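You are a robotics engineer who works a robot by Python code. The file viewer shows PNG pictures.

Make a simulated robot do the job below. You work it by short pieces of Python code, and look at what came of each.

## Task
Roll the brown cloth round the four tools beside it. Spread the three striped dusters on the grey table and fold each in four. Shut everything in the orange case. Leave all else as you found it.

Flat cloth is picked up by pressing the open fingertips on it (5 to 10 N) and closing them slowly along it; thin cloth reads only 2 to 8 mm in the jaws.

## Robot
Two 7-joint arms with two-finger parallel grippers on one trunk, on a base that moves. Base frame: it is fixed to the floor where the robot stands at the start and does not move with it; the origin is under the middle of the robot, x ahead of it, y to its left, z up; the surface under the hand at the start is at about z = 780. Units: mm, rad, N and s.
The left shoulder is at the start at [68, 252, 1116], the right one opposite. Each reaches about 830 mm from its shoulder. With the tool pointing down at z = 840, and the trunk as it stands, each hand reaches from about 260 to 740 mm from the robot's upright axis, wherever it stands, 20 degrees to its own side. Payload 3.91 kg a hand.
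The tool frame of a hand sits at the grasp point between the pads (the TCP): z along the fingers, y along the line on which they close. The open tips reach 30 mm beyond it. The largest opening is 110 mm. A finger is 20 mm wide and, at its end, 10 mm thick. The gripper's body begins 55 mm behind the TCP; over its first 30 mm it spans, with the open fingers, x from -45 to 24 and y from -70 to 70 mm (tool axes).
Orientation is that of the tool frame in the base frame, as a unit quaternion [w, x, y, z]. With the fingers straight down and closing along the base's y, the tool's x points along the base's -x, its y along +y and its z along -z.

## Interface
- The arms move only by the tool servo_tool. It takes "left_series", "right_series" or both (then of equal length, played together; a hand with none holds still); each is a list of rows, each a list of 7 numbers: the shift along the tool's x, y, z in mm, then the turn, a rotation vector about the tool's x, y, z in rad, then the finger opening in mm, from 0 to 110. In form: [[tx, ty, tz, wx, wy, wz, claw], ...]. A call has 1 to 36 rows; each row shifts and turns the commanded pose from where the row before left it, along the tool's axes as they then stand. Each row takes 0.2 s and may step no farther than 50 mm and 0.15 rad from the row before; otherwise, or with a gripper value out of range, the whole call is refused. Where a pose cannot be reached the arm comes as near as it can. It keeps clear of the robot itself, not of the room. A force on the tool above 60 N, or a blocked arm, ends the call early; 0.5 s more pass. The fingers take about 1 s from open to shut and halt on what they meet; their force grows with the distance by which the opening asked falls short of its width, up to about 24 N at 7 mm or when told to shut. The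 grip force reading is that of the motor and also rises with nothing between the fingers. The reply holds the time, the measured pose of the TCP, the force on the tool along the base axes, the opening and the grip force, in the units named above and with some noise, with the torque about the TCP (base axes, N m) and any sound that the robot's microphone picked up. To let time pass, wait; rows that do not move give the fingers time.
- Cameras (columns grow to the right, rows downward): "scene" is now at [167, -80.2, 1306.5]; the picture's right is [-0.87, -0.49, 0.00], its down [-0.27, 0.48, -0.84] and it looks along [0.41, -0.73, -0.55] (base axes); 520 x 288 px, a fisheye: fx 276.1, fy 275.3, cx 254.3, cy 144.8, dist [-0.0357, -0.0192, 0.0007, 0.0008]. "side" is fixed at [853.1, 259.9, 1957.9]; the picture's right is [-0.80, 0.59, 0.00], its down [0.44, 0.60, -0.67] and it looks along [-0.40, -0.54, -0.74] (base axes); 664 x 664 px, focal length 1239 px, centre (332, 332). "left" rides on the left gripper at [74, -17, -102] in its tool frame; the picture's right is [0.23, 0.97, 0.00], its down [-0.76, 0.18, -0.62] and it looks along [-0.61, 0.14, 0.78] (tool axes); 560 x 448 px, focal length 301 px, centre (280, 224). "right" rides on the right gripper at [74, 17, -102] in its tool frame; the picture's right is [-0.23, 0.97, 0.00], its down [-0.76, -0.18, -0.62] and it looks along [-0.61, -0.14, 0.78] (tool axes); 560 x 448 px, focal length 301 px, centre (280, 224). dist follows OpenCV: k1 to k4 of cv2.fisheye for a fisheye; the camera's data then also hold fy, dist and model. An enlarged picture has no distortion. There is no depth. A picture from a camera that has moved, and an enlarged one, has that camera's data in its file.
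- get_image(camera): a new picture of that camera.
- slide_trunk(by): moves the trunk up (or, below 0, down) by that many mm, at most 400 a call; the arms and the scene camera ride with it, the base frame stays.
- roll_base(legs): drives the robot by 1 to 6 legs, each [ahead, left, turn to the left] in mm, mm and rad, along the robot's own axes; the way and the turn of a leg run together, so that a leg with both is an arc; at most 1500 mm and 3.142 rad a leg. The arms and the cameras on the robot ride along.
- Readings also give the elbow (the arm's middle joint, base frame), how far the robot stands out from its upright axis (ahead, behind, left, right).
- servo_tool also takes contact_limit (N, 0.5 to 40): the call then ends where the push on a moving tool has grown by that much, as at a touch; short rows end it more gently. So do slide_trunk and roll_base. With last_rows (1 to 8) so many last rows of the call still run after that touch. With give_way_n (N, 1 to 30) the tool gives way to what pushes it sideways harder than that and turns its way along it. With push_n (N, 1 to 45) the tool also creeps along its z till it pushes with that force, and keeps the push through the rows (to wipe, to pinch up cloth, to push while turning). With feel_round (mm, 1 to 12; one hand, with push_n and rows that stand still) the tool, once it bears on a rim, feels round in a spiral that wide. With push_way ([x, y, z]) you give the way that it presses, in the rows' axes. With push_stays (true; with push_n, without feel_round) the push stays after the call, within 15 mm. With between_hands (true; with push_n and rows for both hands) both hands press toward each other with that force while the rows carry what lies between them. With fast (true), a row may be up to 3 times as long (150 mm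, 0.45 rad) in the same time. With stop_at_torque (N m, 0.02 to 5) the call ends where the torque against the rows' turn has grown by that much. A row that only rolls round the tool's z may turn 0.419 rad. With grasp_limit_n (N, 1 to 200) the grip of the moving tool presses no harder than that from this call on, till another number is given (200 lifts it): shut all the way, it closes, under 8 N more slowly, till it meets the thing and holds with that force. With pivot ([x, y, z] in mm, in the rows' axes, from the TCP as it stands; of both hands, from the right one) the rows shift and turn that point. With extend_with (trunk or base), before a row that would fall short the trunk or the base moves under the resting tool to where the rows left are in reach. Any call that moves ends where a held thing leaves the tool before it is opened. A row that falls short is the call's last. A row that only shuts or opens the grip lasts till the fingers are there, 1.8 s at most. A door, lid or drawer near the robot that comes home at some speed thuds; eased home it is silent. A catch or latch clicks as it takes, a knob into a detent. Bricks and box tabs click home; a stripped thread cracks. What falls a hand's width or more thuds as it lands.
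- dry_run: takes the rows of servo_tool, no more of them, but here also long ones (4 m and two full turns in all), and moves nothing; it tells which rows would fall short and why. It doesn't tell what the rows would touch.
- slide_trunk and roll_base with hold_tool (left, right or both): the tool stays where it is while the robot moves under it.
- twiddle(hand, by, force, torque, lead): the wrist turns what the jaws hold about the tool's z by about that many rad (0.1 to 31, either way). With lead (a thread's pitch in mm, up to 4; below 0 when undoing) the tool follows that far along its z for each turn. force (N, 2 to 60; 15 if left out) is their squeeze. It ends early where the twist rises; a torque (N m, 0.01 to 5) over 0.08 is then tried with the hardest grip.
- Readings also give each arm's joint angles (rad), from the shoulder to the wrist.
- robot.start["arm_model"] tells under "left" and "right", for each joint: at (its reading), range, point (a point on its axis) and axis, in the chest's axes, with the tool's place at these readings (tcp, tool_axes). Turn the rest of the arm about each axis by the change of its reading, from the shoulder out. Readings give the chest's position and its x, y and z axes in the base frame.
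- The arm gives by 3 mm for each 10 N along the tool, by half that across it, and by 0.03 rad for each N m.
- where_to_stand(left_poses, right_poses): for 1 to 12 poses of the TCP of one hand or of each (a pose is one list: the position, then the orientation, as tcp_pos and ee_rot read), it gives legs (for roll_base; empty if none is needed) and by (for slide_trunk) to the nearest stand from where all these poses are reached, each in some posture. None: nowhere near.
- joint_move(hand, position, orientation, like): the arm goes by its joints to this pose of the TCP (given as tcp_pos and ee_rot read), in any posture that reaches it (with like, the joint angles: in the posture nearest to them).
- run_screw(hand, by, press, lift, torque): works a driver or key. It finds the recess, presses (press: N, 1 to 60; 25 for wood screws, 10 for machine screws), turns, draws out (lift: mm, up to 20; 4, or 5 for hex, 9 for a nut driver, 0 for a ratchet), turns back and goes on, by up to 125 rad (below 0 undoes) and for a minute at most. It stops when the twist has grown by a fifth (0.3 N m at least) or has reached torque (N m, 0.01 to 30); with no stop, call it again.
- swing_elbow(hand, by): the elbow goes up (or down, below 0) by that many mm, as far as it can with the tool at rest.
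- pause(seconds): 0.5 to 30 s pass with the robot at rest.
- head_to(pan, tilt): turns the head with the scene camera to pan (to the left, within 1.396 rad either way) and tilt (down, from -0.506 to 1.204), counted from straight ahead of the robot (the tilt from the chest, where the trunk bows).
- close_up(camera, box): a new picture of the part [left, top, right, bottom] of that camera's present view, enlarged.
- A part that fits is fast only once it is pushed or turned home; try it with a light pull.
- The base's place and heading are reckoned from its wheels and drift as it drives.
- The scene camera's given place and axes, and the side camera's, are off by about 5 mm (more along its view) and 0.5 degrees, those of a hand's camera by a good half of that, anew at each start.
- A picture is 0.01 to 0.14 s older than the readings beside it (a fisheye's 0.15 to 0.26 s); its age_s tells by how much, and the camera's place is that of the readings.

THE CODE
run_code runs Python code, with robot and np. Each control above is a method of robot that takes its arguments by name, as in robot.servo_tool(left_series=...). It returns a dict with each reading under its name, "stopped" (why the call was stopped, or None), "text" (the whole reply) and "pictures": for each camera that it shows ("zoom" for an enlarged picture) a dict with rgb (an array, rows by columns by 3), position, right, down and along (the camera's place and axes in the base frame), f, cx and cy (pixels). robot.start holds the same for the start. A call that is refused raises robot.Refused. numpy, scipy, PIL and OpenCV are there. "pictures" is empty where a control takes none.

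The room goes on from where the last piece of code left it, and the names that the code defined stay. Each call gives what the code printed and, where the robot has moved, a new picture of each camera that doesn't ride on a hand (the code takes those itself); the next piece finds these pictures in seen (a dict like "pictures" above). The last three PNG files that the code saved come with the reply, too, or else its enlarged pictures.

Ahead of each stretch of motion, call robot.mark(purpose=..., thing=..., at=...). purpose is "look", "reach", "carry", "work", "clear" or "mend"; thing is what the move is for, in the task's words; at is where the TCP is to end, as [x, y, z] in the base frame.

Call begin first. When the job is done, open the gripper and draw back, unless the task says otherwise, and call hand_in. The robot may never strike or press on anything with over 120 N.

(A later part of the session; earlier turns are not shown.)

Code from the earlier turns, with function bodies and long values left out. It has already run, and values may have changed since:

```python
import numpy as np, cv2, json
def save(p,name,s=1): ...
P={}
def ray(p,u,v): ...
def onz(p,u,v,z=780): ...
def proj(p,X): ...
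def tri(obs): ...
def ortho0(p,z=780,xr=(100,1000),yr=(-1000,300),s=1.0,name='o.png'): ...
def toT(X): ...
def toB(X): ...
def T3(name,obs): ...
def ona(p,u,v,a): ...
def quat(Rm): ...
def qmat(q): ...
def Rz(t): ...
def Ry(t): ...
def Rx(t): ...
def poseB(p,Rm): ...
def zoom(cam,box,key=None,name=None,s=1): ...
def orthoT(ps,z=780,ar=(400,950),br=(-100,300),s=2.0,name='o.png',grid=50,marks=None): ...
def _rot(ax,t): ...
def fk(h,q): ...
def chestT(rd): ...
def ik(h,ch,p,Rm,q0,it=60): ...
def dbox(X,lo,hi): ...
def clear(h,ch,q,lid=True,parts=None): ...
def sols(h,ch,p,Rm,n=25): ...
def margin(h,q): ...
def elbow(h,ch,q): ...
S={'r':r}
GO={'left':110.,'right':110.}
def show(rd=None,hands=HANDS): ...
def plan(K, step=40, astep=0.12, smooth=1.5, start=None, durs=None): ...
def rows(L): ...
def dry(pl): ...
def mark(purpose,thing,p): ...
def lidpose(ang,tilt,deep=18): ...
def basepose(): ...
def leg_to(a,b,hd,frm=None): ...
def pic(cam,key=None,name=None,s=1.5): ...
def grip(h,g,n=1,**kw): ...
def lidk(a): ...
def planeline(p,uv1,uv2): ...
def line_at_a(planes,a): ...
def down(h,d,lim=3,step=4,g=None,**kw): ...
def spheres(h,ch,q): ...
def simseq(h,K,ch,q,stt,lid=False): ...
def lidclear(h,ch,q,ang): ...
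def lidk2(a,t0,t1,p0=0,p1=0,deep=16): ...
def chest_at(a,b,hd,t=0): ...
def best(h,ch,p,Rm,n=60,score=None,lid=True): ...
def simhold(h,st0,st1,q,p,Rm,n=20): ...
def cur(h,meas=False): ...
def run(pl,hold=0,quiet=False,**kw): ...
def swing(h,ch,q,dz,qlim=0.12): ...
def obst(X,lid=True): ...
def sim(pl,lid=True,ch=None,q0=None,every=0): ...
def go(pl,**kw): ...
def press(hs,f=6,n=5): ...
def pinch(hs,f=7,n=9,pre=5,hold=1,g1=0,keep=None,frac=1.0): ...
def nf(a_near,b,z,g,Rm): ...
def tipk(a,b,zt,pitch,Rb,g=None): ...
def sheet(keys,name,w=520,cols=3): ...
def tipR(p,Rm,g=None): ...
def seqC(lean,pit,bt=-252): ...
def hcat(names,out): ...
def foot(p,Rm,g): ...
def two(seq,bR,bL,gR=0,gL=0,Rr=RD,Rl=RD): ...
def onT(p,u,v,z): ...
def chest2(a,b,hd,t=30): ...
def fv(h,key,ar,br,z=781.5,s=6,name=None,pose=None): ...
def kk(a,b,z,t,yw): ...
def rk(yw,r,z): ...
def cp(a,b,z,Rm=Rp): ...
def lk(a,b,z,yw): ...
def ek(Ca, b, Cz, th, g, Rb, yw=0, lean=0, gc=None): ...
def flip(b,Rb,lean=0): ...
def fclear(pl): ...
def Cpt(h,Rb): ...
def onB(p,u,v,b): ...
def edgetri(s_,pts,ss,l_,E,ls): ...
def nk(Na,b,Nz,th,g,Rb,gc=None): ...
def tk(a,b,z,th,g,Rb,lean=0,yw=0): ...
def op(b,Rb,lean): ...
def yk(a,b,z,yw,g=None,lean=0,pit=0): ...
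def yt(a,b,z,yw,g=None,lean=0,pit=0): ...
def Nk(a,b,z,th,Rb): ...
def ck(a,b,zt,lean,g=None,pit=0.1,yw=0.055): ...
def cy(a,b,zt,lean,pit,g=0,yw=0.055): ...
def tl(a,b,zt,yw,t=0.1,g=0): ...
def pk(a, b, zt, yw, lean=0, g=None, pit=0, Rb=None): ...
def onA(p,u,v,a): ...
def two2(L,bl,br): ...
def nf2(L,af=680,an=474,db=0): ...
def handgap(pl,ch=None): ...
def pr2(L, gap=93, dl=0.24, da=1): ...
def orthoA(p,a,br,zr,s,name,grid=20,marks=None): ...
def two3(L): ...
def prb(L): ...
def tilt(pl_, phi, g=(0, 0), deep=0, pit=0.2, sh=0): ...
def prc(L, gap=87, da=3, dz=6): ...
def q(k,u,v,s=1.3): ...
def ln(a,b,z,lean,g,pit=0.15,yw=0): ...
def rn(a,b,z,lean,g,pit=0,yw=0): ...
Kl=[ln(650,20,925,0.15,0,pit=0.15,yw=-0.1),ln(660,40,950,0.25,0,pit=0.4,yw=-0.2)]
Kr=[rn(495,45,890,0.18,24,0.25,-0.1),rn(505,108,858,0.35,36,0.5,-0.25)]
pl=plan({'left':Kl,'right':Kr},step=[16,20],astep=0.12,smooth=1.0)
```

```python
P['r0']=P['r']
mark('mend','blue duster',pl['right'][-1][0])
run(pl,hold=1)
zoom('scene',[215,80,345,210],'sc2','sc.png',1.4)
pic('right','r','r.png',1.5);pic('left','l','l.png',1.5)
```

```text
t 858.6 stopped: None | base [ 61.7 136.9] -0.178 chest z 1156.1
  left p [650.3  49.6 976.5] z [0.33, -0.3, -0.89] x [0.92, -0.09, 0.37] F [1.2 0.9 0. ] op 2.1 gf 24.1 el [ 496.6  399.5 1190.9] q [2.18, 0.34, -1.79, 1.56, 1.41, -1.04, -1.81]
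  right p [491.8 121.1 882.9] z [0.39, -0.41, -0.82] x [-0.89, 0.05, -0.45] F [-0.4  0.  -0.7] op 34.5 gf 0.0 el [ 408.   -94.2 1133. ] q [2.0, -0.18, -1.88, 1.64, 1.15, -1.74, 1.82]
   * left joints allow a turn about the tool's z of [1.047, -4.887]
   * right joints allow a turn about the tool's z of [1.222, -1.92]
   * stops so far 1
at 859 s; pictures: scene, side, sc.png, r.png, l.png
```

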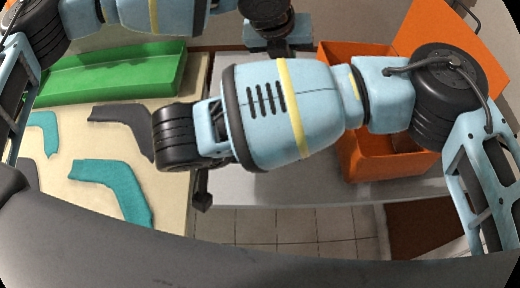

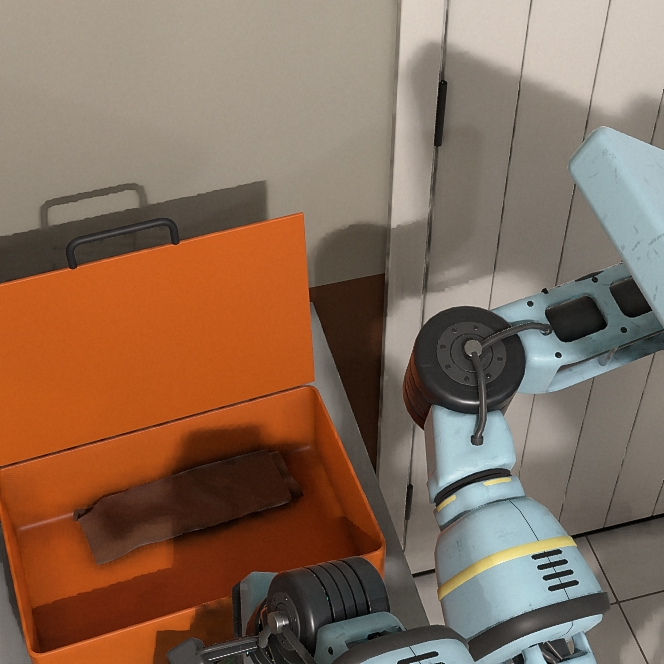

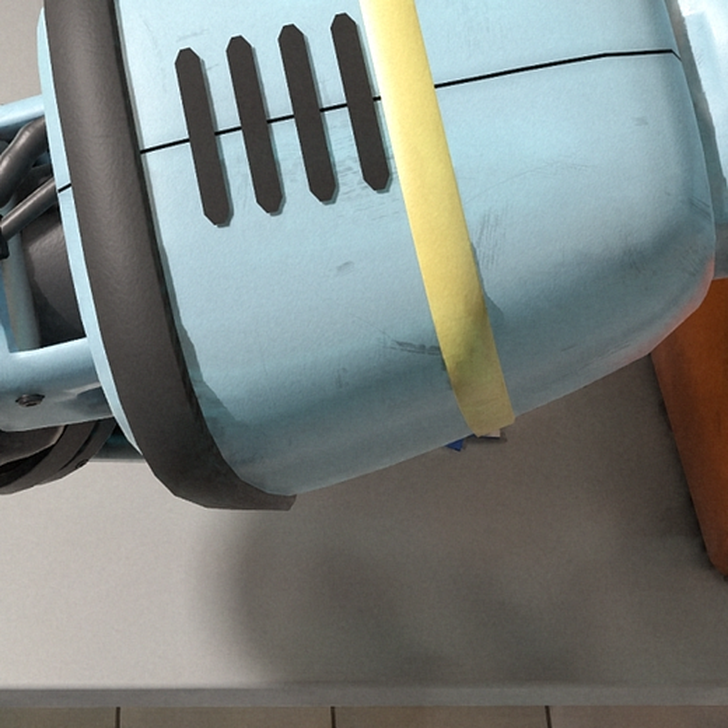

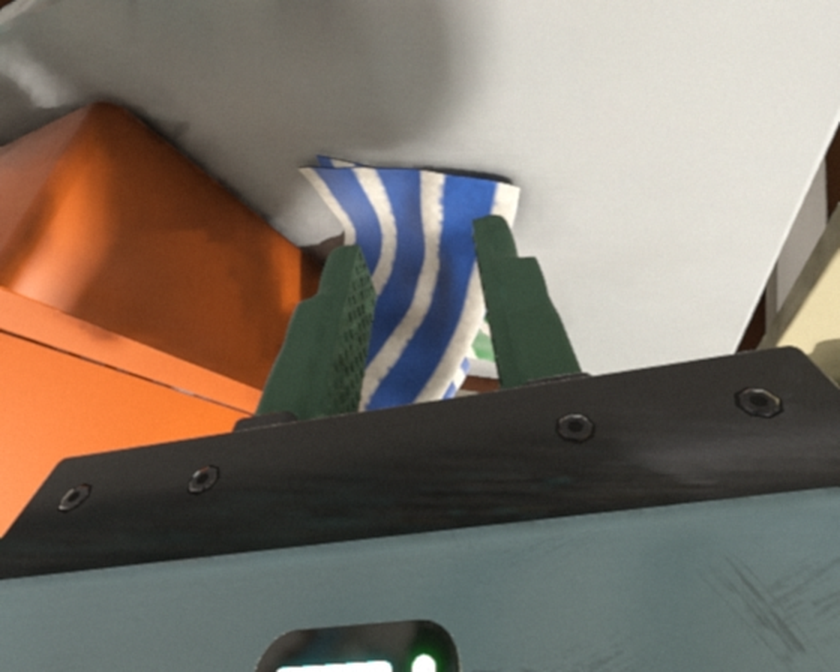

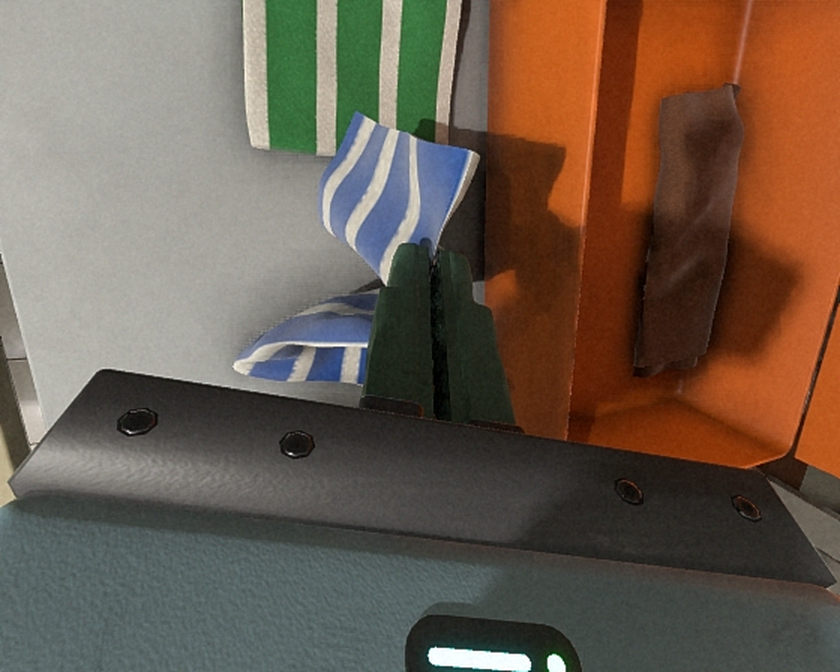

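```python
zoom('right',[180,80,380,280],'zr','zr.png',1.5)
zoom('left',[145,170,265,270],'zl','zl.png',1.5)
T3('spine corner',[q('r',520,187,1.5),q('l',234,368,1.5)])
for u,v in [(513,222),(487,305),(465,355),(440,398)]:
    out=[]
    for z in range(790,900,10):
        X=onT(P['r'],u/1.5,v/1.5,z);uu,vv=proj(P['l'],toB(X));out.append((z,int(X[0]),int(X[1]),int(uu*1.5),int(vv*1.5)))
    print((u,v),out)
```

```text
spine corner [561.  114.3 779.1] [0.5 0.5]
(513, 222) [(790, 573, 109, 237, 355), (800, 560, 115, 231, 381), (810, 546, 120, 223, 407), (820, 533, 125, 216, 435), (830, 520, 130, 208, 464), (840, 506, 135, 200, 494), (850, 493, 141, 191, 526), (860, 479, 146, 183, 560), (870, 466, 151, 173, 595), (880, 452, 156, 163, 631), (890, 439, 161, 153, 670)]
(487, 305) [(790, 669, 65, 297, 205), (800, 649, 73, 287, 240), (810, 629, 82, 276, 277), (820, 608, 90, 264, 315), (830, 588, 99, 252, 355), (840, 567, 107, 240, 396), (850, 547, 116, 227, 438), (860, 526, 124, 214, 483), (870, 506, 133, 200, 529), (880, 486, 141, 186, 577), (890, 465, 149, 171, 627)]
(465, 355) [(790, 784, 6, 390, 2), (800, 755, 18, 373, 52), (810, 726, 31, 355, 103), (820, 698, 44, 338, 156), (830, 669, 57, 319, 210), (840, 640, 69, 300, 266), (850, 611, 82, 281, 324), (860, 583, 95, 261, 383), (870, 554, 108, 240, 444), (880, 525, 120, 219, 507), (890, 496, 133, 197, 572)]
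(440, 398) [(790, 987, -108, 606, -430), (800, 944, -87, 572, -345), (810, 900, -66, 538, -259), (820, 857, -45, 504, -172), (830, 813, -24, 470, -84), (840, 769, -3, 435, 4), (850, 726, 17, 399, 95), (860, 682, 39, 363, 186), (870, 639, 60, 327, 279), (880, 595, 81, 290, 373), (890, 552, 102, 253, 468)]
at 859 s; pictures: zr.png, zl.png
```

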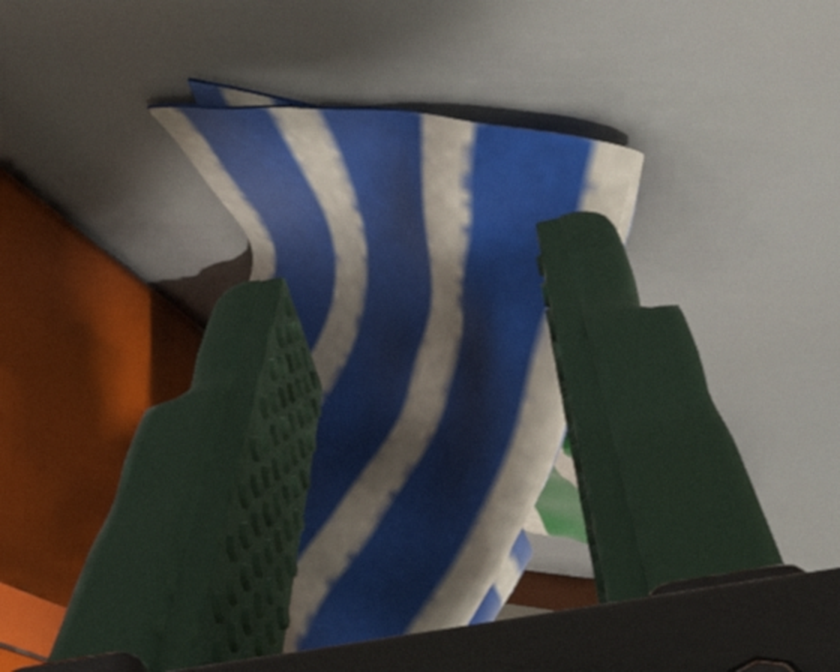

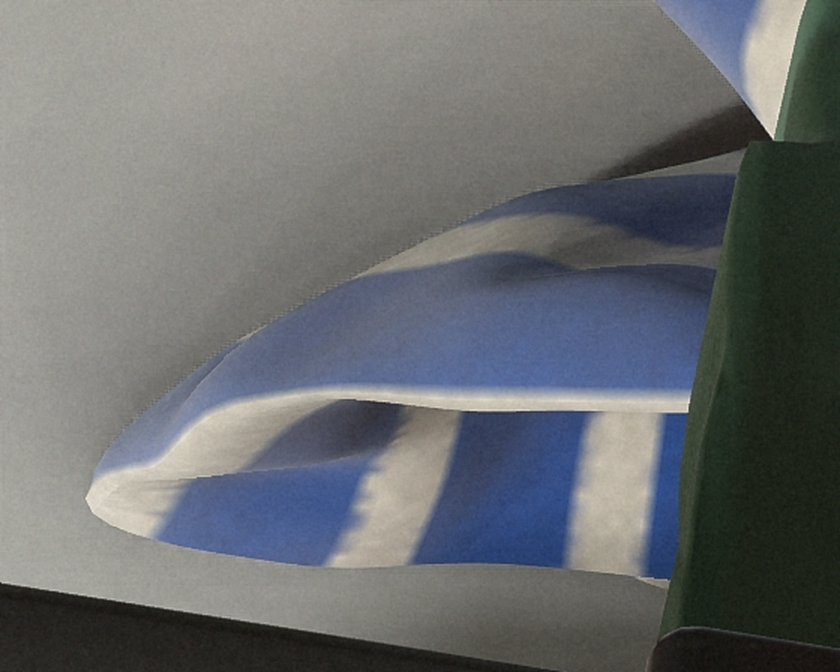

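```python
Kl=[ln(712,62,908,0.35,0,pit=0.5,yw=-0.25)]
Kr=[rn(566,114,832,0.4,36,0.35,-0.3)]
pl=plan({'left':Kl,'right':Kr},step=[16],astep=0.12,smooth=1.0)
hg=handgap(pl);m=sim(pl);ok=dry(pl)
if ok and hg>10:
    mark('mend','blue duster',pl['right'][-1][0])
    run(pl,hold=1)
    zoom('scene',[215,80,345,210],'sc2','sc.png',1.4)
    pic('right','r','r.png',1.5);pic('left','l','l.png',1.5)
```

```text
hand gap (-12, 6, 'fore', 'wrist')
 sim left worst (148, 'caseL', 'body', 6) arm (240, 'wallB', 'wrist', 6) ok True q [2.06, 0.42, -1.81, 1.48, 1.31, -0.82, -1.92]
 sim right worst (99, 'table', 'body', 6) arm (159, 'caseL', 'elbow', 6) ok True q [1.93, -0.28, -1.87, 1.16, 1.24, -1.68, 1.53]
dry 6 rows: every row is in reach
at 859 s; pictures: scene, side
```

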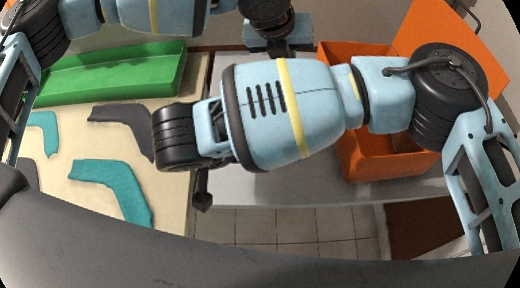

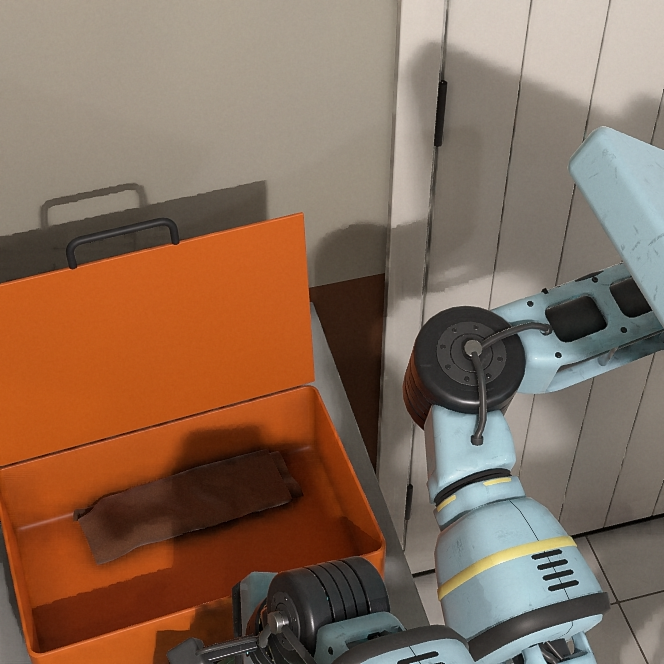

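```python
for lp,ll,lz in [(0.5,0.35,908),(0.35,0.35,912),(0.3,0.2,912),(0.3,0.35,920)]:
  for rp,rl in [(0.35,0.4),(0.55,0.35),(0.65,0.35)]:
    Kl=[ln(712,62,lz,ll,0,pit=lp,yw=-0.25)]*2
    Kr=[rn(560,114,828,rl,36,rp,-0.25),rn(586,98,788,rl,30,rp,-0.25)]
    pl=plan({'left':Kl,'right':Kr},step=[16,16],astep=0.12,smooth=1.0)
    print(lp,ll,lz,rp,rl,end=' ');hg=handgap(pl);ok=dry(pl)
```

```text
0.5 0.35 908 0.35 0.4  hand gap (1, 5, 'fore', 'wrist')
dry 9 rows: every row is in reach
0.5 0.35 908 0.55 0.35  hand gap (39, 5, 'fore', 'wrist')
dry 9 rows: every row is in reach
0.5 0.35 908 0.65 0.35  hand gap (50, 0, 'fore', 'fore')
dry 9 rows: every row is in reach
0.35 0.35 912 0.35 0.4  hand gap (20, 5, 'fore', 'wrist')
dry 9 rows: every row is in reach
0.35 0.35 912 0.55 0.35  hand gap (50, 0, 'fore', 'fore')
dry 9 rows: every row is in reach
0.35 0.35 912 0.65 0.35  hand gap (50, 0, 'fore', 'fore')
dry 9 rows: every row is in reach
0.3 0.2 912 0.35 0.4  hand gap (28, 5, 'fore', 'wrist')
dry 9 rows: every row is in reach
0.3 0.2 912 0.55 0.35  hand gap (50, 0, 'fore', 'fore')
dry 9 rows: every row is in reach
0.3 0.2 912 0.65 0.35  hand gap (50, 0, 'fore', 'fore')
dry 9 rows: every row is in reach
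0.3 0.35 920 0.35 0.4  hand gap (30, 5, 'fore', 'wrist')
dry 9 rows: every row is in reach
0.3 0.35 920 0.55 0.35  hand gap (50, 0, 'fore', 'fore')
dry 9 rows: every row is in reach
0.3 0.35 920 0.65 0.35  hand gap (50, 0, 'fore', 'fore')
dry 9 rows: every row is in reach
at 859 s; pictures: scene, side
```

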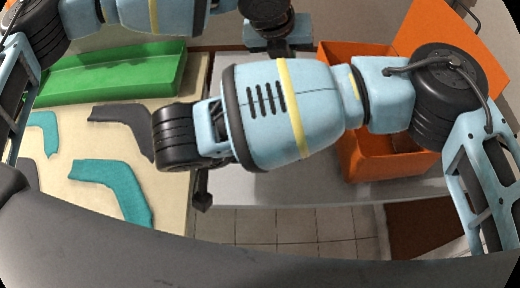

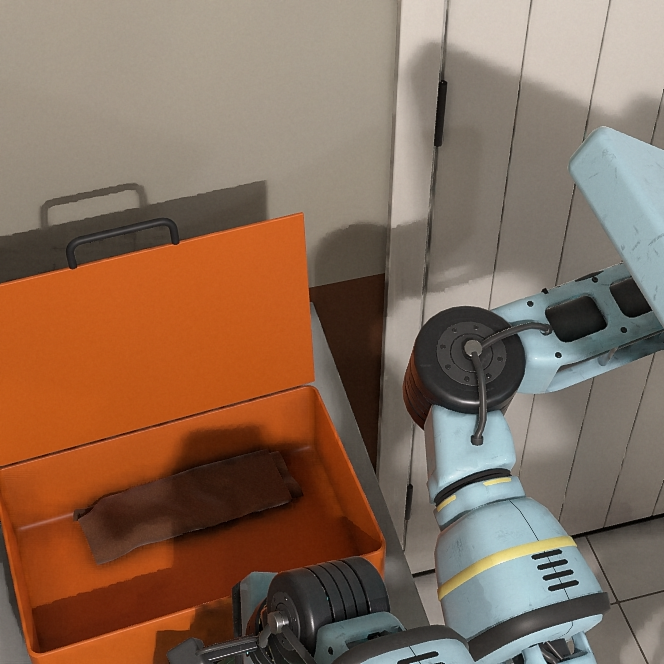

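```python
Kl=[ln(712,62,910,0.35,0,pit=0.4,yw=-0.25)]
Kr=[rn(562,114,828,0.38,36,0.5,-0.25)]
pl=plan({'left':Kl,'right':Kr},step=[16],astep=0.12,smooth=1.0)
hg=handgap(pl);m=sim(pl);ok=dry(pl)
if ok and hg>10:
    mark('mend','blue duster',pl['right'][-1][0])
    run(pl,hold=1)
    zoom('scene',[215,80,345,210],'sc2','sc.png',1.4)
    pic('right','r','r.png',1.5);pic('left','l','l.png',1.5)
```

```text
hand gap (39, 6, 'fore', 'wrist')
 sim left worst (145, 'wallB', 'cam', 6) arm (220, 'wallB', 'wrist', 6) ok True q [2.05, 0.39, -1.76, 1.38, 1.48, -0.89, -2.1]
 sim right worst (89, 'table', 'body', 6) arm (161, 'caseL', 'fore', 6) ok True q [1.95, -0.25, -1.94, 1.34, 1.12, -1.64, 1.64]
dry 6 rows: every row is in reach
t 860.7 stopped: None | base [ 61.7 137. ] -0.178 chest z 1155.1
  left p [703.7  73.9 935.8] z [0.3, -0.4, -0.87] x [0.92, -0.1, 0.37] F [ 1.   1.1 -0.3] op 2.1 gf 23.9 el [ 498.7  416.1 1148. ] q [2.05, 0.39, -1.75, 1.38, 1.48, -0.9, -2.1]
  right p [550.9 125.9 852.5] z [0.38, -0.44, -0.82] x [-0.89, 0.05, -0.45] F [-0.7  0.1 -0.4] op 34.5 gf 0.0 el [ 404.7  -71.  1115.8] q [1.96, -0.25, -1.95, 1.34, 1.13, -1.63, 1.65]
   * left joints allow a turn about the tool's z of [0.873, -5.061]
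   * right joints allow a turn about the tool's z of [1.745, -0.698]
   * stops so far 1
at 861 s; pictures: scene, side, sc.png, r.png, l.png
```

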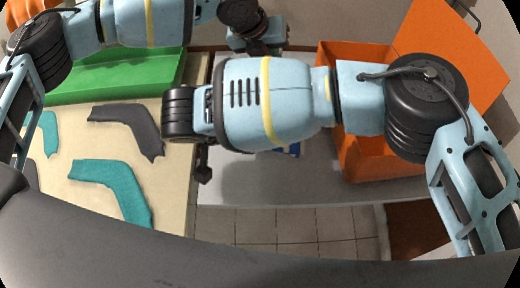

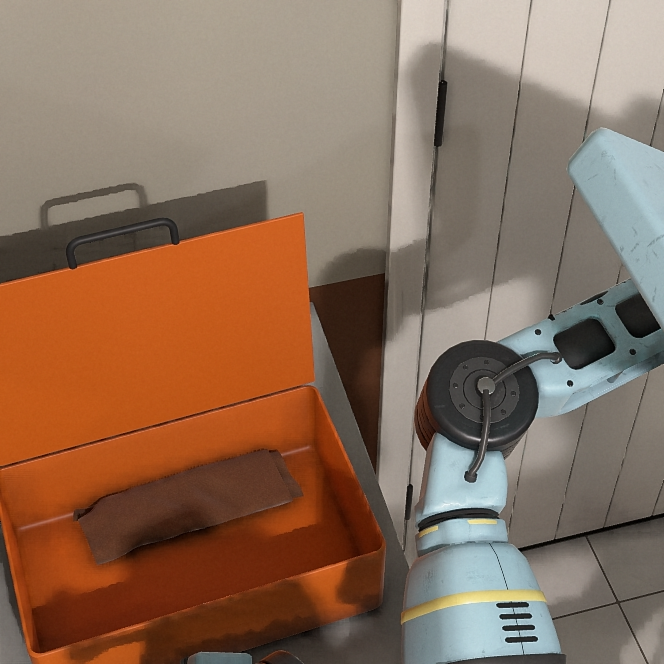

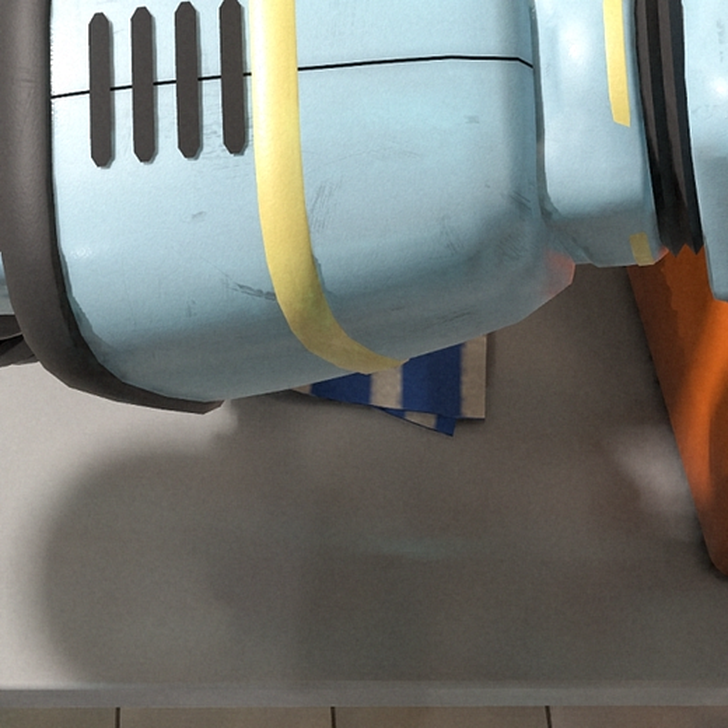

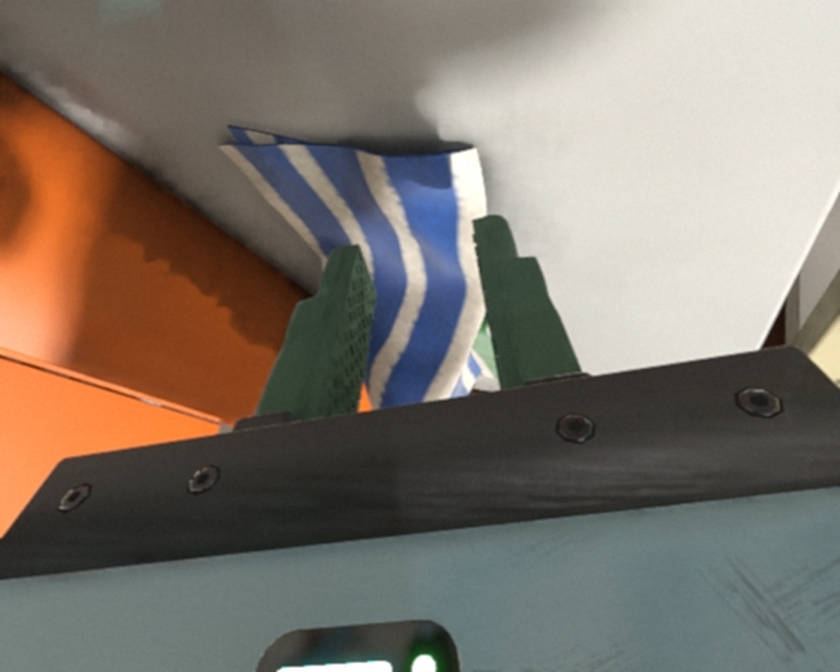

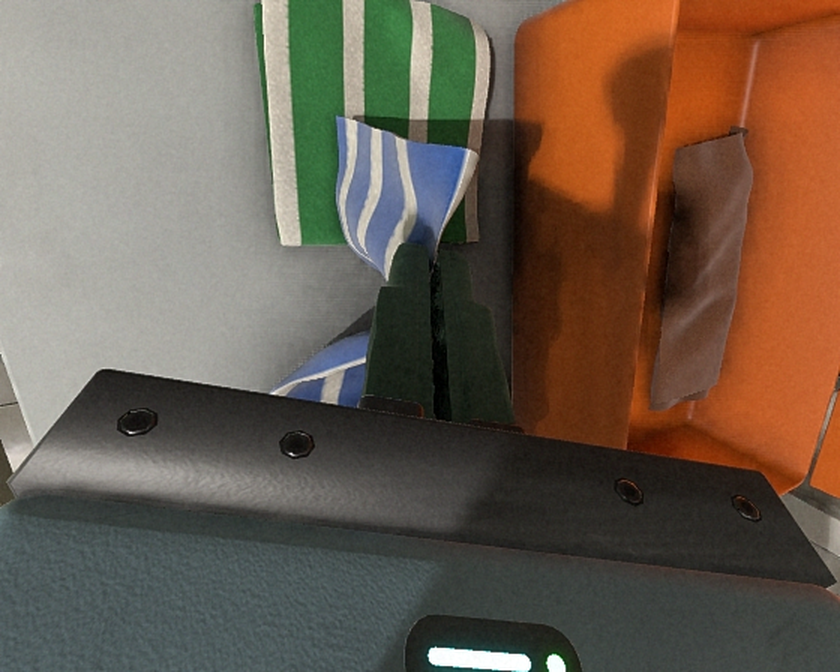

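```python
print(onT(P['r'],476/1.5,148/1.5,782))
for u,v in [(484,185),(487,215),(487,315),(470,360)]:
    out=[]
    for z in range(782,860,8):
        X=onT(P['r'],u/1.5,v/1.5,z);uu,vv=proj(P['l'],toB(X));out.append((z,int(X[0]),int(X[1]),int(uu*1.5),int(vv*1.5)))
    print((u,v),out)
```

```text
[558.6 122.6 782. ]
(484, 185) [(782, 577, 119, 257, 447), (790, 568, 124, 253, 468), (798, 559, 128, 248, 490), (806, 550, 133, 243, 512), (814, 541, 138, 238, 536), (822, 532, 143, 232, 561), (830, 523, 148, 226, 586), (838, 514, 153, 220, 613), (846, 505, 158, 214, 641), (854, 496, 163, 208, 671)]
(487, 215) [(782, 595, 114, 261, 420), (790, 585, 119, 256, 443), (798, 575, 124, 251, 466), (806, 564, 130, 246, 491), (814, 554, 135, 240, 516), (822, 544, 140, 234, 543), (830, 534, 145, 228, 571), (838, 523, 150, 222, 599), (846, 513, 156, 216, 629), (854, 503, 161, 209, 661)]
(487, 315) [(782, 696, 81, 296, 254), (790, 678, 88, 289, 288), (798, 661, 96, 281, 324), (806, 644, 103, 274, 360), (814, 626, 111, 266, 397), (822, 609, 118, 257, 435), (830, 592, 126, 249, 475), (838, 574, 133, 240, 515), (846, 557, 141, 231, 557), (854, 540, 149, 222, 600)]
(470, 360) [(782, 789, 34, 364, 71), (790, 765, 45, 352, 119), (798, 742, 56, 340, 167), (806, 718, 67, 327, 217), (814, 694, 77, 315, 267), (822, 670, 88, 302, 319), (830, 646, 99, 288, 372), (838, 622, 110, 275, 425), (846, 598, 121, 261, 480), (854, 574, 131, 247, 536)]
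at 861 s; pictures: none, as the robot has not moved
```

```python
Kl=[ln(716,62,912,0.3,0,pit=0.3,yw=-0.25)]*2
Kr=[rn(592,111,812,0.15,34,0.33,-0.17),rn(600,109,786,0.08,33,0.27,-0.15)]
pl=plan({'left':Kl,'right':Kr},step=[16,9],astep=0.12,smooth=1.0)
hg=handgap(pl);m=sim(pl);ok=dry(pl);fclear(pl)
if ok and hg>10:
    mark('mend','blue duster',pl['right'][-1][0])
    run(pl)
    zoom('right',[180,40,400,270],'zr','zr.png',1.3)
```

```text
hand gap (28, 3, 'fore', 'wrist')
 sim left worst (128, 'wallB', 'cam', 4) arm (198, 'wallB', 'wrist', 4) ok True q [2.05, 0.33, -1.73, 1.24, 1.61, -1.02, -2.25]
 sim right worst (78, 'table', 'body', 7) arm (105, 'caseL', 'fore', 7) ok True q [1.86, -0.08, -1.83, 1.25, 1.2, -1.31, 1.4]
dry 7 rows: every row is in reach
 fingers vs table left (np.float64(122.4), 0, array([705.,  72., 902.]))
 fingers vs table right (np.float64(1.0), 7, array([593., 136., 781.]))
t 862.8 stopped: None | base [ 61.8 137.1] -0.178 chest z 1155.1
  left p [708.8  72.6 939.6] z [0.21, -0.34, -0.91] x [0.95, -0.15, 0.28] F [ 0.3  0.9 -0.4] op 2.1 gf 23.8 el [ 500.6  394.4 1149.9] q [2.05, 0.33, -1.72, 1.24, 1.61, -1.03, -2.25]
  right p [592.  113.4 814.4] z [0.25, -0.11, -0.96] x [-0.96, 0.12, -0.26] F [-0.6  0.1 -0.5] op 34.5 gf 0.1 el [ 403.4 -127.1 1082. ] q [1.85, -0.07, -1.81, 1.25, 1.18, -1.32, 1.39]
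   * left joints allow a turn about the tool's z of [0.698, -5.236]
   * right joints allow a turn about the tool's z of [2.094, -4.363]
   * stops so far 1
at 863 s; pictures: scene, side, zr.png
```

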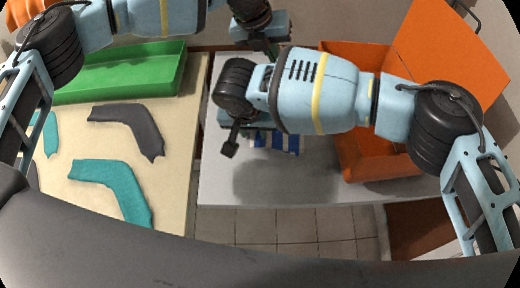

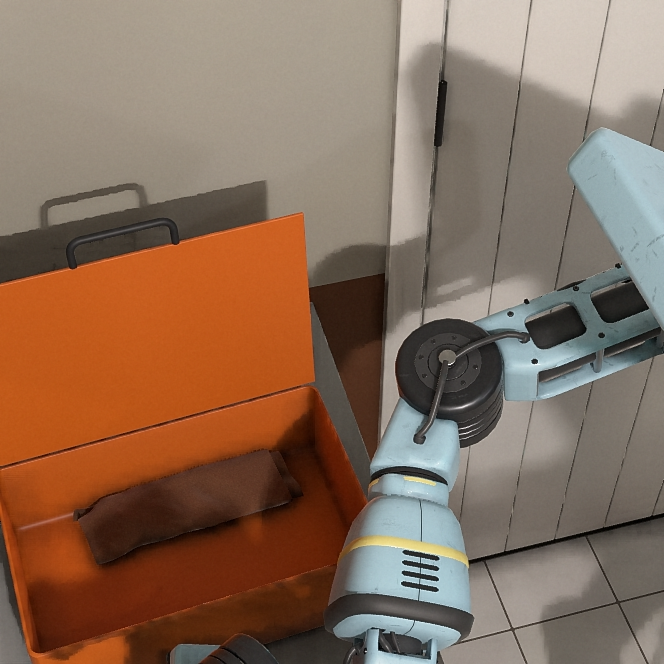

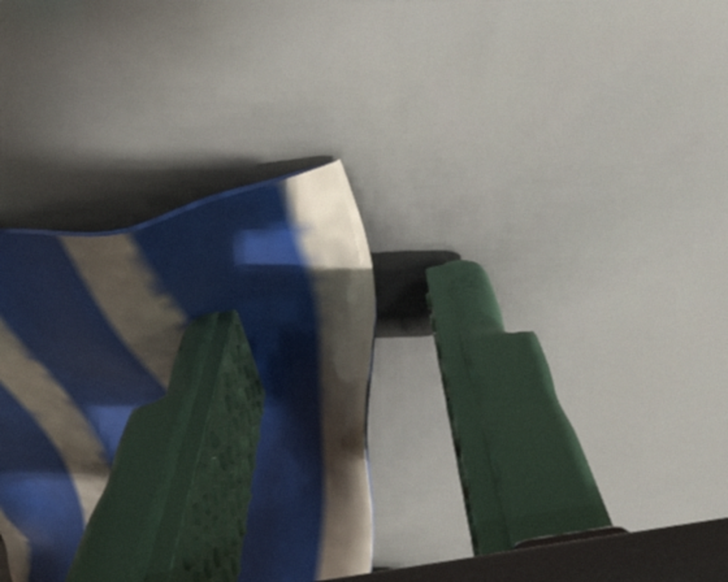

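```python
mark('mend','blue duster',cur('right')[0])
pinch(['right'],f=3,n=6,pre=2,hold=2)
zoom('right',[180,40,400,270],'zr','zr.png',1.3)
```

```text
t 865.3 stopped: stopped in row 7 (right hand): the held thing left the tool; the commanded pose is now the measured one | base [ 61.8 137.1] -0.178 chest z 1155.1
  right p [593.5 112.1 811.4] z [0.25, -0.11, -0.96] x [-0.96, 0.12, -0.27] F [-0.5 -0.1  0.6] op 5.1 gf 0.4 el [ 403.2 -126.2 1080.2] q [1.84, -0.08, -1.81, 1.24, 1.18, -1.32, 1.38]
   * left_mean force [0.59, 0.62, -0.6]
   * right_mean force [-0.66, 0.03, 1.51]
   * right joints allow a turn about the tool's z of [2.094, -4.363]
   * stops so far 1
   * stopped in row 7 (right hand) the held thing left the tool; the commanded pose is now the measured one
at 865 s; pictures: scene, side, zr.png
```

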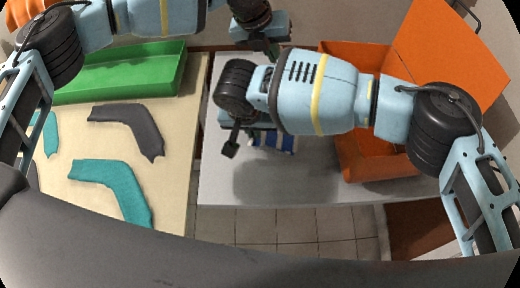

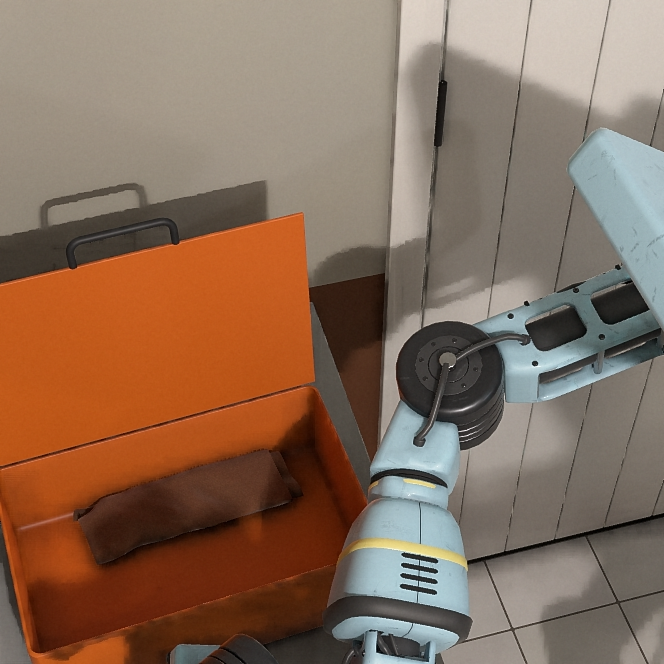

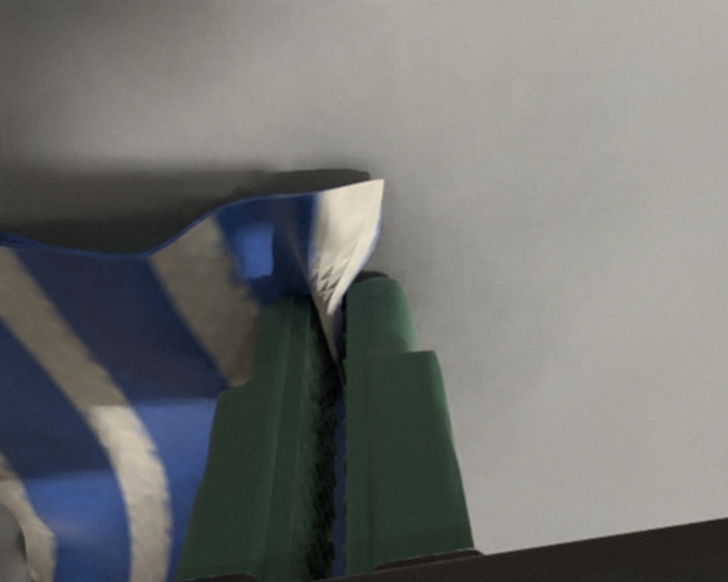

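```python
GO['right']=5
grip('right',0)
show(S['r'],['right'])
Kl=[ln(708,52,925,0.25,0,pit=0.25,yw=-0.2),ln(675,20,940,0.15,0,pit=0.16,yw=-0.1),ln(652,-10,930,0.12,0,pit=0.12)]
Kr=[rn(572,88,826,0.08,0,0.22,-0.15),rn(510,38,895,0.1,0,0.1,-0.07),rn(478,-10,927,0.12,0,0.03,0)]
pl=plan({'left':Kl,'right':Kr},step=[20,28,24],astep=0.12,smooth=1.2)
hg=handgap(pl);print([round(np.linalg.norm(l[0]+30*l[1][:,2]-r[0]-30*r[1][:,2])) for l,r in zip(pl['left'],pl['right'])]);m=sim(pl);ok=dry(pl)
```

```text
t 865.9 stopped: None | base [ 61.8 137.1] -0.178 chest z 1155.1
  right p [593.5 111.9 811.3] z [0.25, -0.12, -0.96] x [-0.96, 0.12, -0.27] F [-0.4 -0.3  2.2] op 2.3 gf 23.6 el [ 403.2 -126.2 1080.2] q [1.84, -0.08, -1.81, 1.24, 1.18, -1.32, 1.38]
   * left_mean force [0.56, 0.65, -0.66]
   * right_mean force [-0.52, -0.02, 1.5]
   * right joints allow a turn about the tool's z of [2.094, -4.363]
   * stops so far 1
t 865.9 stopped: None | base [ 61.8 137.1] -0.178 chest z 1155.1
  right p [593.5 111.9 811.3] z [0.25, -0.12, -0.96] x [-0.96, 0.12, -0.27] F [-0.4 -0.3  2.2] op 2.3 gf 23.6 el [ 403.2 -126.2 1080.2] q [1.84, -0.08, -1.81, 1.24, 1.18, -1.32, 1.38]
   * left_mean force [0.56, 0.65, -0.66]
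   * right_mean force [-0.52, -0.02, 1.5]
   * right joints allow a turn about the tool's z of [2.094, -4.363]
   * stops so far 1
 hand gap (16, 10, 'fore', 'wrist')
[178, 177, 174, 173, 171, 169, 169, 171, 171, 171, 173, 174]
 sim left worst (125, 'caseL', 'body', 11) arm (198, 'wallB', 'wrist', 0) ok True q [2.13, 0.02, -1.76, 1.06, 1.68, -1.31, -1.92]
 sim right worst (69, 'lid', 'elbow', 10) arm (69, 'lid', 'elbow', 10) ok True q [2.08, 0.39, -1.64, 1.91, 1.55, -1.62, 1.34]
dry 11 rows: every row is in reach
at 866 s; pictures: scene, side
```

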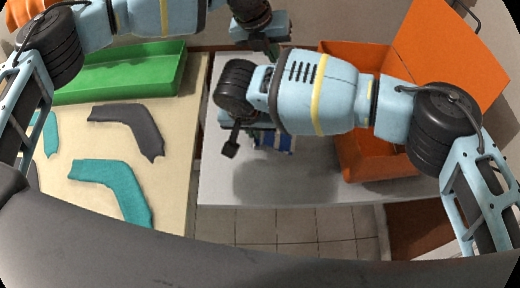

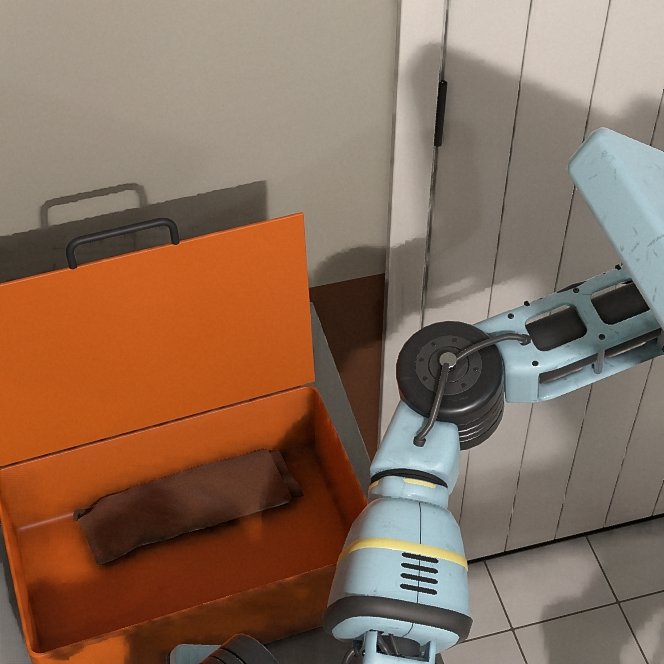

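```python
mark('mend','blue duster',pl['right'][-1][0])
run(pl,hold=2)
zoom('scene',[235,70,385,220],'sc2','sc.png',1.4)
pic('right','r','r.png',1.3);pic('left','l','l.png',1.3)
```

```text
t 868.6 stopped: None | base [ 61.8 137.1] -0.178 chest z 1155.3
  left p [648.2  -6.6 959.9] z [0.12, -0.12, -0.99] x [0.99, 0.02, 0.12] F [-0.1  0.7 -0.2] op 2.1 gf 24.2 el [ 488.8  292.6 1172.1] q [2.12, 0.02, -1.74, 1.06, 1.66, -1.32, -1.91]
  right p [478.1  -6.3 957. ] z [0.02, -0.12, -0.99] x [-1.0, -0.0, -0.02] F [-0.5 -0.1 -0.6] op 2.3 gf 24.0 el [ 372.5 -273.6 1162.2] q [2.08, 0.38, -1.63, 1.9, 1.55, -1.63, 1.33]
   * left_mean force [0.09, 0.67, -0.19]
   * right_mean force [-0.79, -0.05, -0.64]
   * left joints allow a turn about the tool's z of [1.047, -4.887]
   * right joints allow a turn about the tool's z of [1.571, -4.189]
   * stops so far 1
at 869 s; pictures: scene, side, sc.png, r.png, l.png
```

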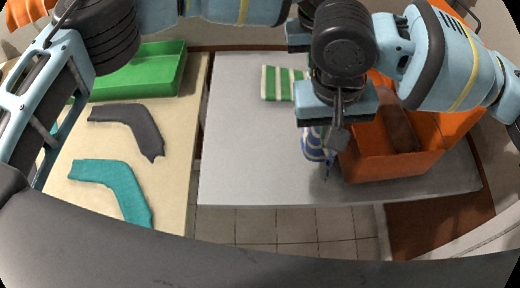

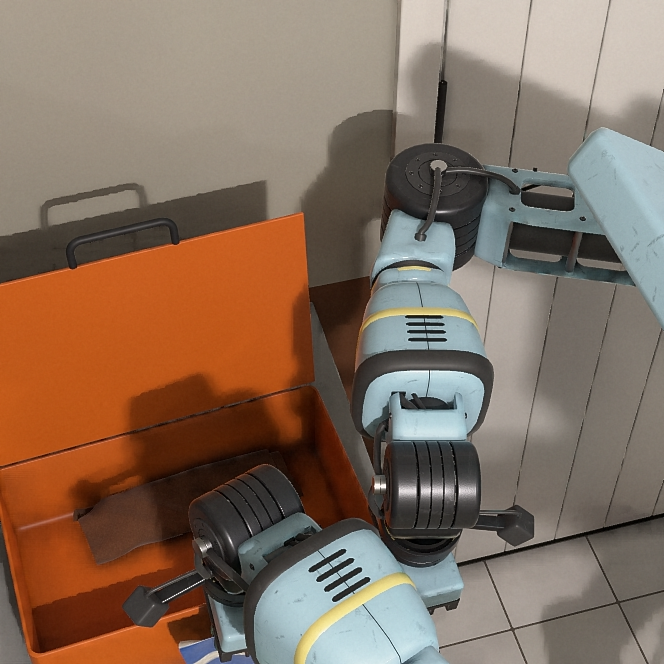

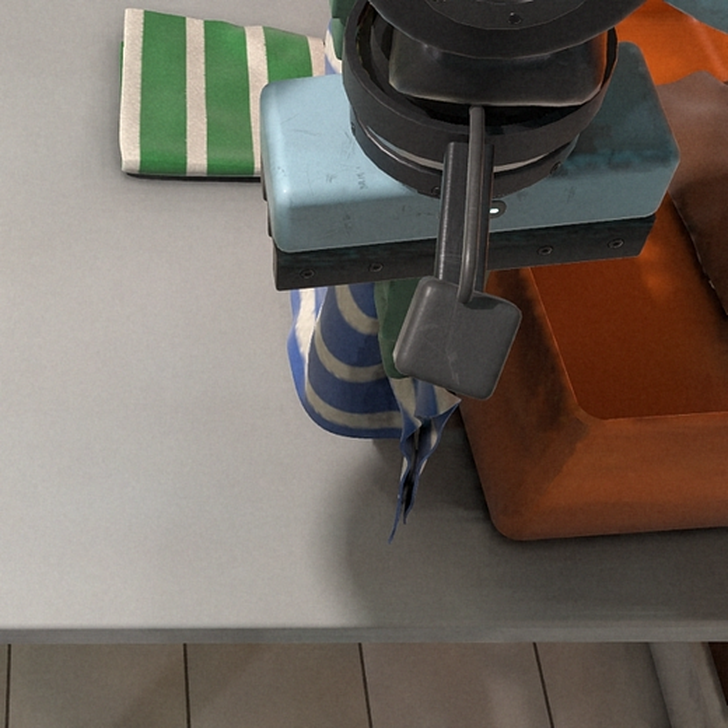

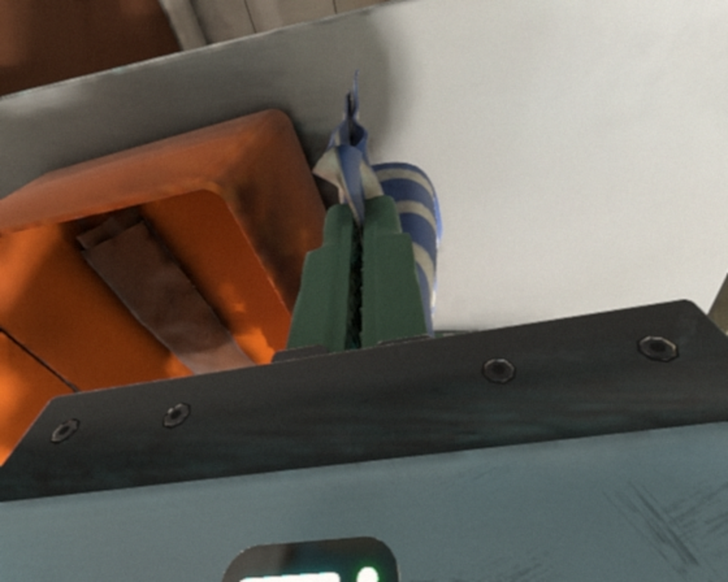

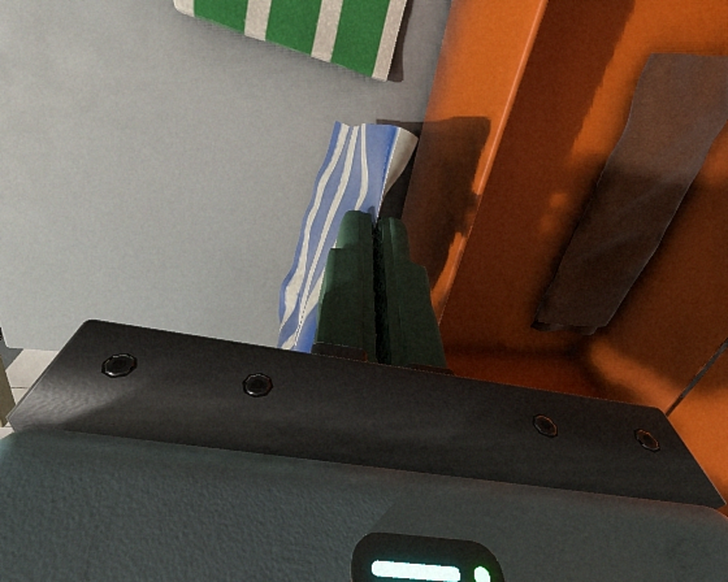

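```python
for rl in (0.62,0.55):
    Kl=[ln(652,-14,900,0.15,0,pit=0.1),ln(652,18,884,0.33,0,pit=0.1),ln(652,74,838,0.58,0,pit=0.1),ln(652,114,803,0.8,0,pit=0.1),ln(652,126,794,0.86,0,pit=0.1)]
    Kr=[rn(478,-14,894,0.15,0,0.0),rn(478,14,878,0.27,0,-0.06),rn(478,68,834,0.42,0,-0.13),rn(478,106,803,rl-0.03,0,-0.17),rn(478,116,794,rl,0,-0.17)]
    pl=plan({'left':Kl,'right':Kr},step=[14,16,24,22,9],astep=0.12,smooth=1.2)
    hg=handgap(pl);m=sim(pl);ok=dry(pl);fclear(pl)
    if ok:break
```

```text
hand gap (10, 13, 'fore', 'wrist')
 sim left worst (24, 'table', 'body', 15) arm (105, 'cream', 'wrist', 15) ok True q [1.56, 0.7, -1.5, 1.47, 1.88, -0.6, -2.52]
 sim right worst (46, 'table', 'body', 15) arm (66, 'lid', 'elbow', 2) ok False q [1.7, -0.37, -1.77, 0.96, 1.31, -1.98, 1.25]
dry 15 rows: right hand would fall short: row 13 (row 13: the arm would meet the robot's body; short by 12.0 mm and 0.035 rad; no clear posture reaches the last pose from here; it does with the base 71.0 mm ahead and 71.0 to the left; it does with the tool turned by [0.227, -0.122, -0.035] rad about the base axes; with extend_with the robot looks for a place from which the rows are in reach)
 fingers vs table left (np.float64(5.7), 15, array([641., 132., 786.]))
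 fingers vs table right (np.float64(6.7), 15, array([489., 123., 787.]))
 hand gap (14, 0, 'fore', 'wrist')
 sim left worst (24, 'table', 'body', 15) arm (105, 'cream', 'wrist', 15) ok True q [1.56, 0.7, -1.5, 1.47, 1.88, -0.6, -2.52]
 sim right worst (53, 'table', 'body', 15) arm (66, 'lid', 'elbow', 2) ok True q [1.82, -0.35, -1.91, 1.03, 1.54, -1.82, 1.29]
dry 15 rows: right hand would fall short: row 13 (row 13: the arm would meet the robot's body; short by 3.0 mm and 0.0 rad; no clear posture reaches the last pose from here; it does with the base 100.0 mm ahead and 0.0 to the left; it does with the tool turned by [0.227, 0.07, -0.122] rad about the base axes; with extend_with the robot looks for a place from which the rows are in reach)
 fingers vs table left (np.float64(5.7), 15, array([641., 132., 786.]))
 fingers vs table right (np.float64(7.2), 15, array([489., 124., 787.]))
at 870 s; pictures: scene, side
```

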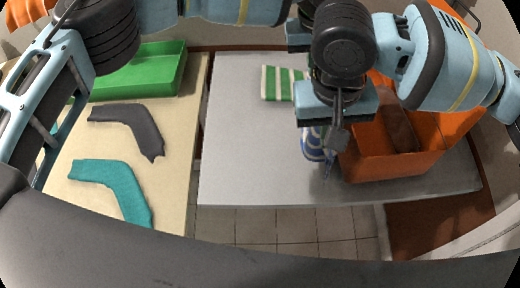

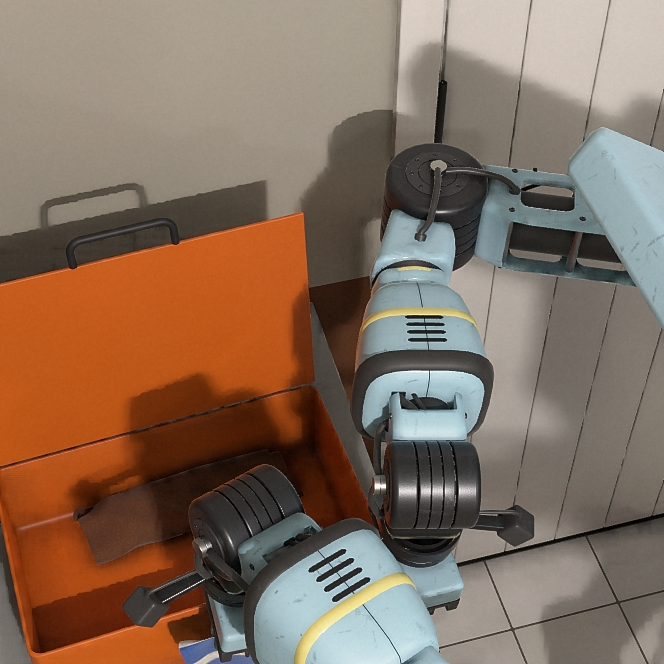

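```python
Kl=[ln(652,-14,900,0.15,0,pit=0.08),ln(652,18,884,0.33,0,pit=0.08),ln(652,74,838,0.58,0,pit=0.08),ln(652,114,803,0.8,0,pit=0.08),ln(652,126,794,0.86,0,pit=0.08)]
Kr=[rn(478,-14,894,0.15,0,0.0),rn(478,14,878,0.27,0,-0.05),rn(478,68,834,0.42,0,-0.1),rn(478,106,803,0.49,0,-0.1),rn(478,116,795,0.49,0,-0.08)]
pl=plan({'left':Kl,'right':Kr},step=[14,16,24,22,9],astep=0.12,smooth=1.2)
hg=handgap(pl);m=sim(pl);ok=dry(pl);fclear(pl)
if ok and hg>8:
    mark('work','blue duster',pl['right'][-1][0])
    run(pl)
    zoom('scene',[185,80,325,210],'sc','sc.png',1.3)
    pic('right','r','r.png',1.3);pic('left','l','l.png',1.3)
```

```text
hand gap (14, 0, 'fore', 'wrist')
 sim left worst (24, 'table', 'body', 15) arm (105, 'cream', 'wrist', 15) ok True q [1.55, 0.7, -1.48, 1.45, 1.9, -0.63, -2.55]
 sim right worst (62, 'table', 'body', 15) arm (66, 'lid', 'elbow', 2) ok True q [1.85, -0.28, -1.89, 1.2, 1.48, -1.75, 1.36]
dry 15 rows: every row is in reach
 fingers vs table left (np.float64(5.8), 15, array([641., 132., 786.]))
 fingers vs table right (np.float64(9.5), 15, array([489., 124., 790.]))
t 873.2 stopped: None | base [ 61.8 137.1] -0.178 chest z 1154.7
  left p [650.2 149.3 814.2] z [0.08, -0.75, -0.65] x [1.0, 0.06, 0.05] F [ 1.   0.3 -1.4] op 2.1 gf 23.9 el [ 443.   518.2 1024. ] q [1.55, 0.7, -1.48, 1.45, 1.9, -0.64, -2.55]
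  right p [481.2 130.3 821.6] z [-0.08, -0.46, -0.88] x [-1.0, 0.04, 0.07] F [-0.7 -0.5 -0.5] op 2.3 gf 23.8 el [ 397.8  -58.7 1082.9] q [1.85, -0.28, -1.88, 1.2, 1.47, -1.76, 1.35]
   * left joints allow a turn about the tool's z of [0.349, -6.109]
   * right joints allow a turn about the tool's z of [1.745, -2.443]
   * stops so far 1
at 873 s; pictures: scene, side, sc.png, r.png, l.png
```

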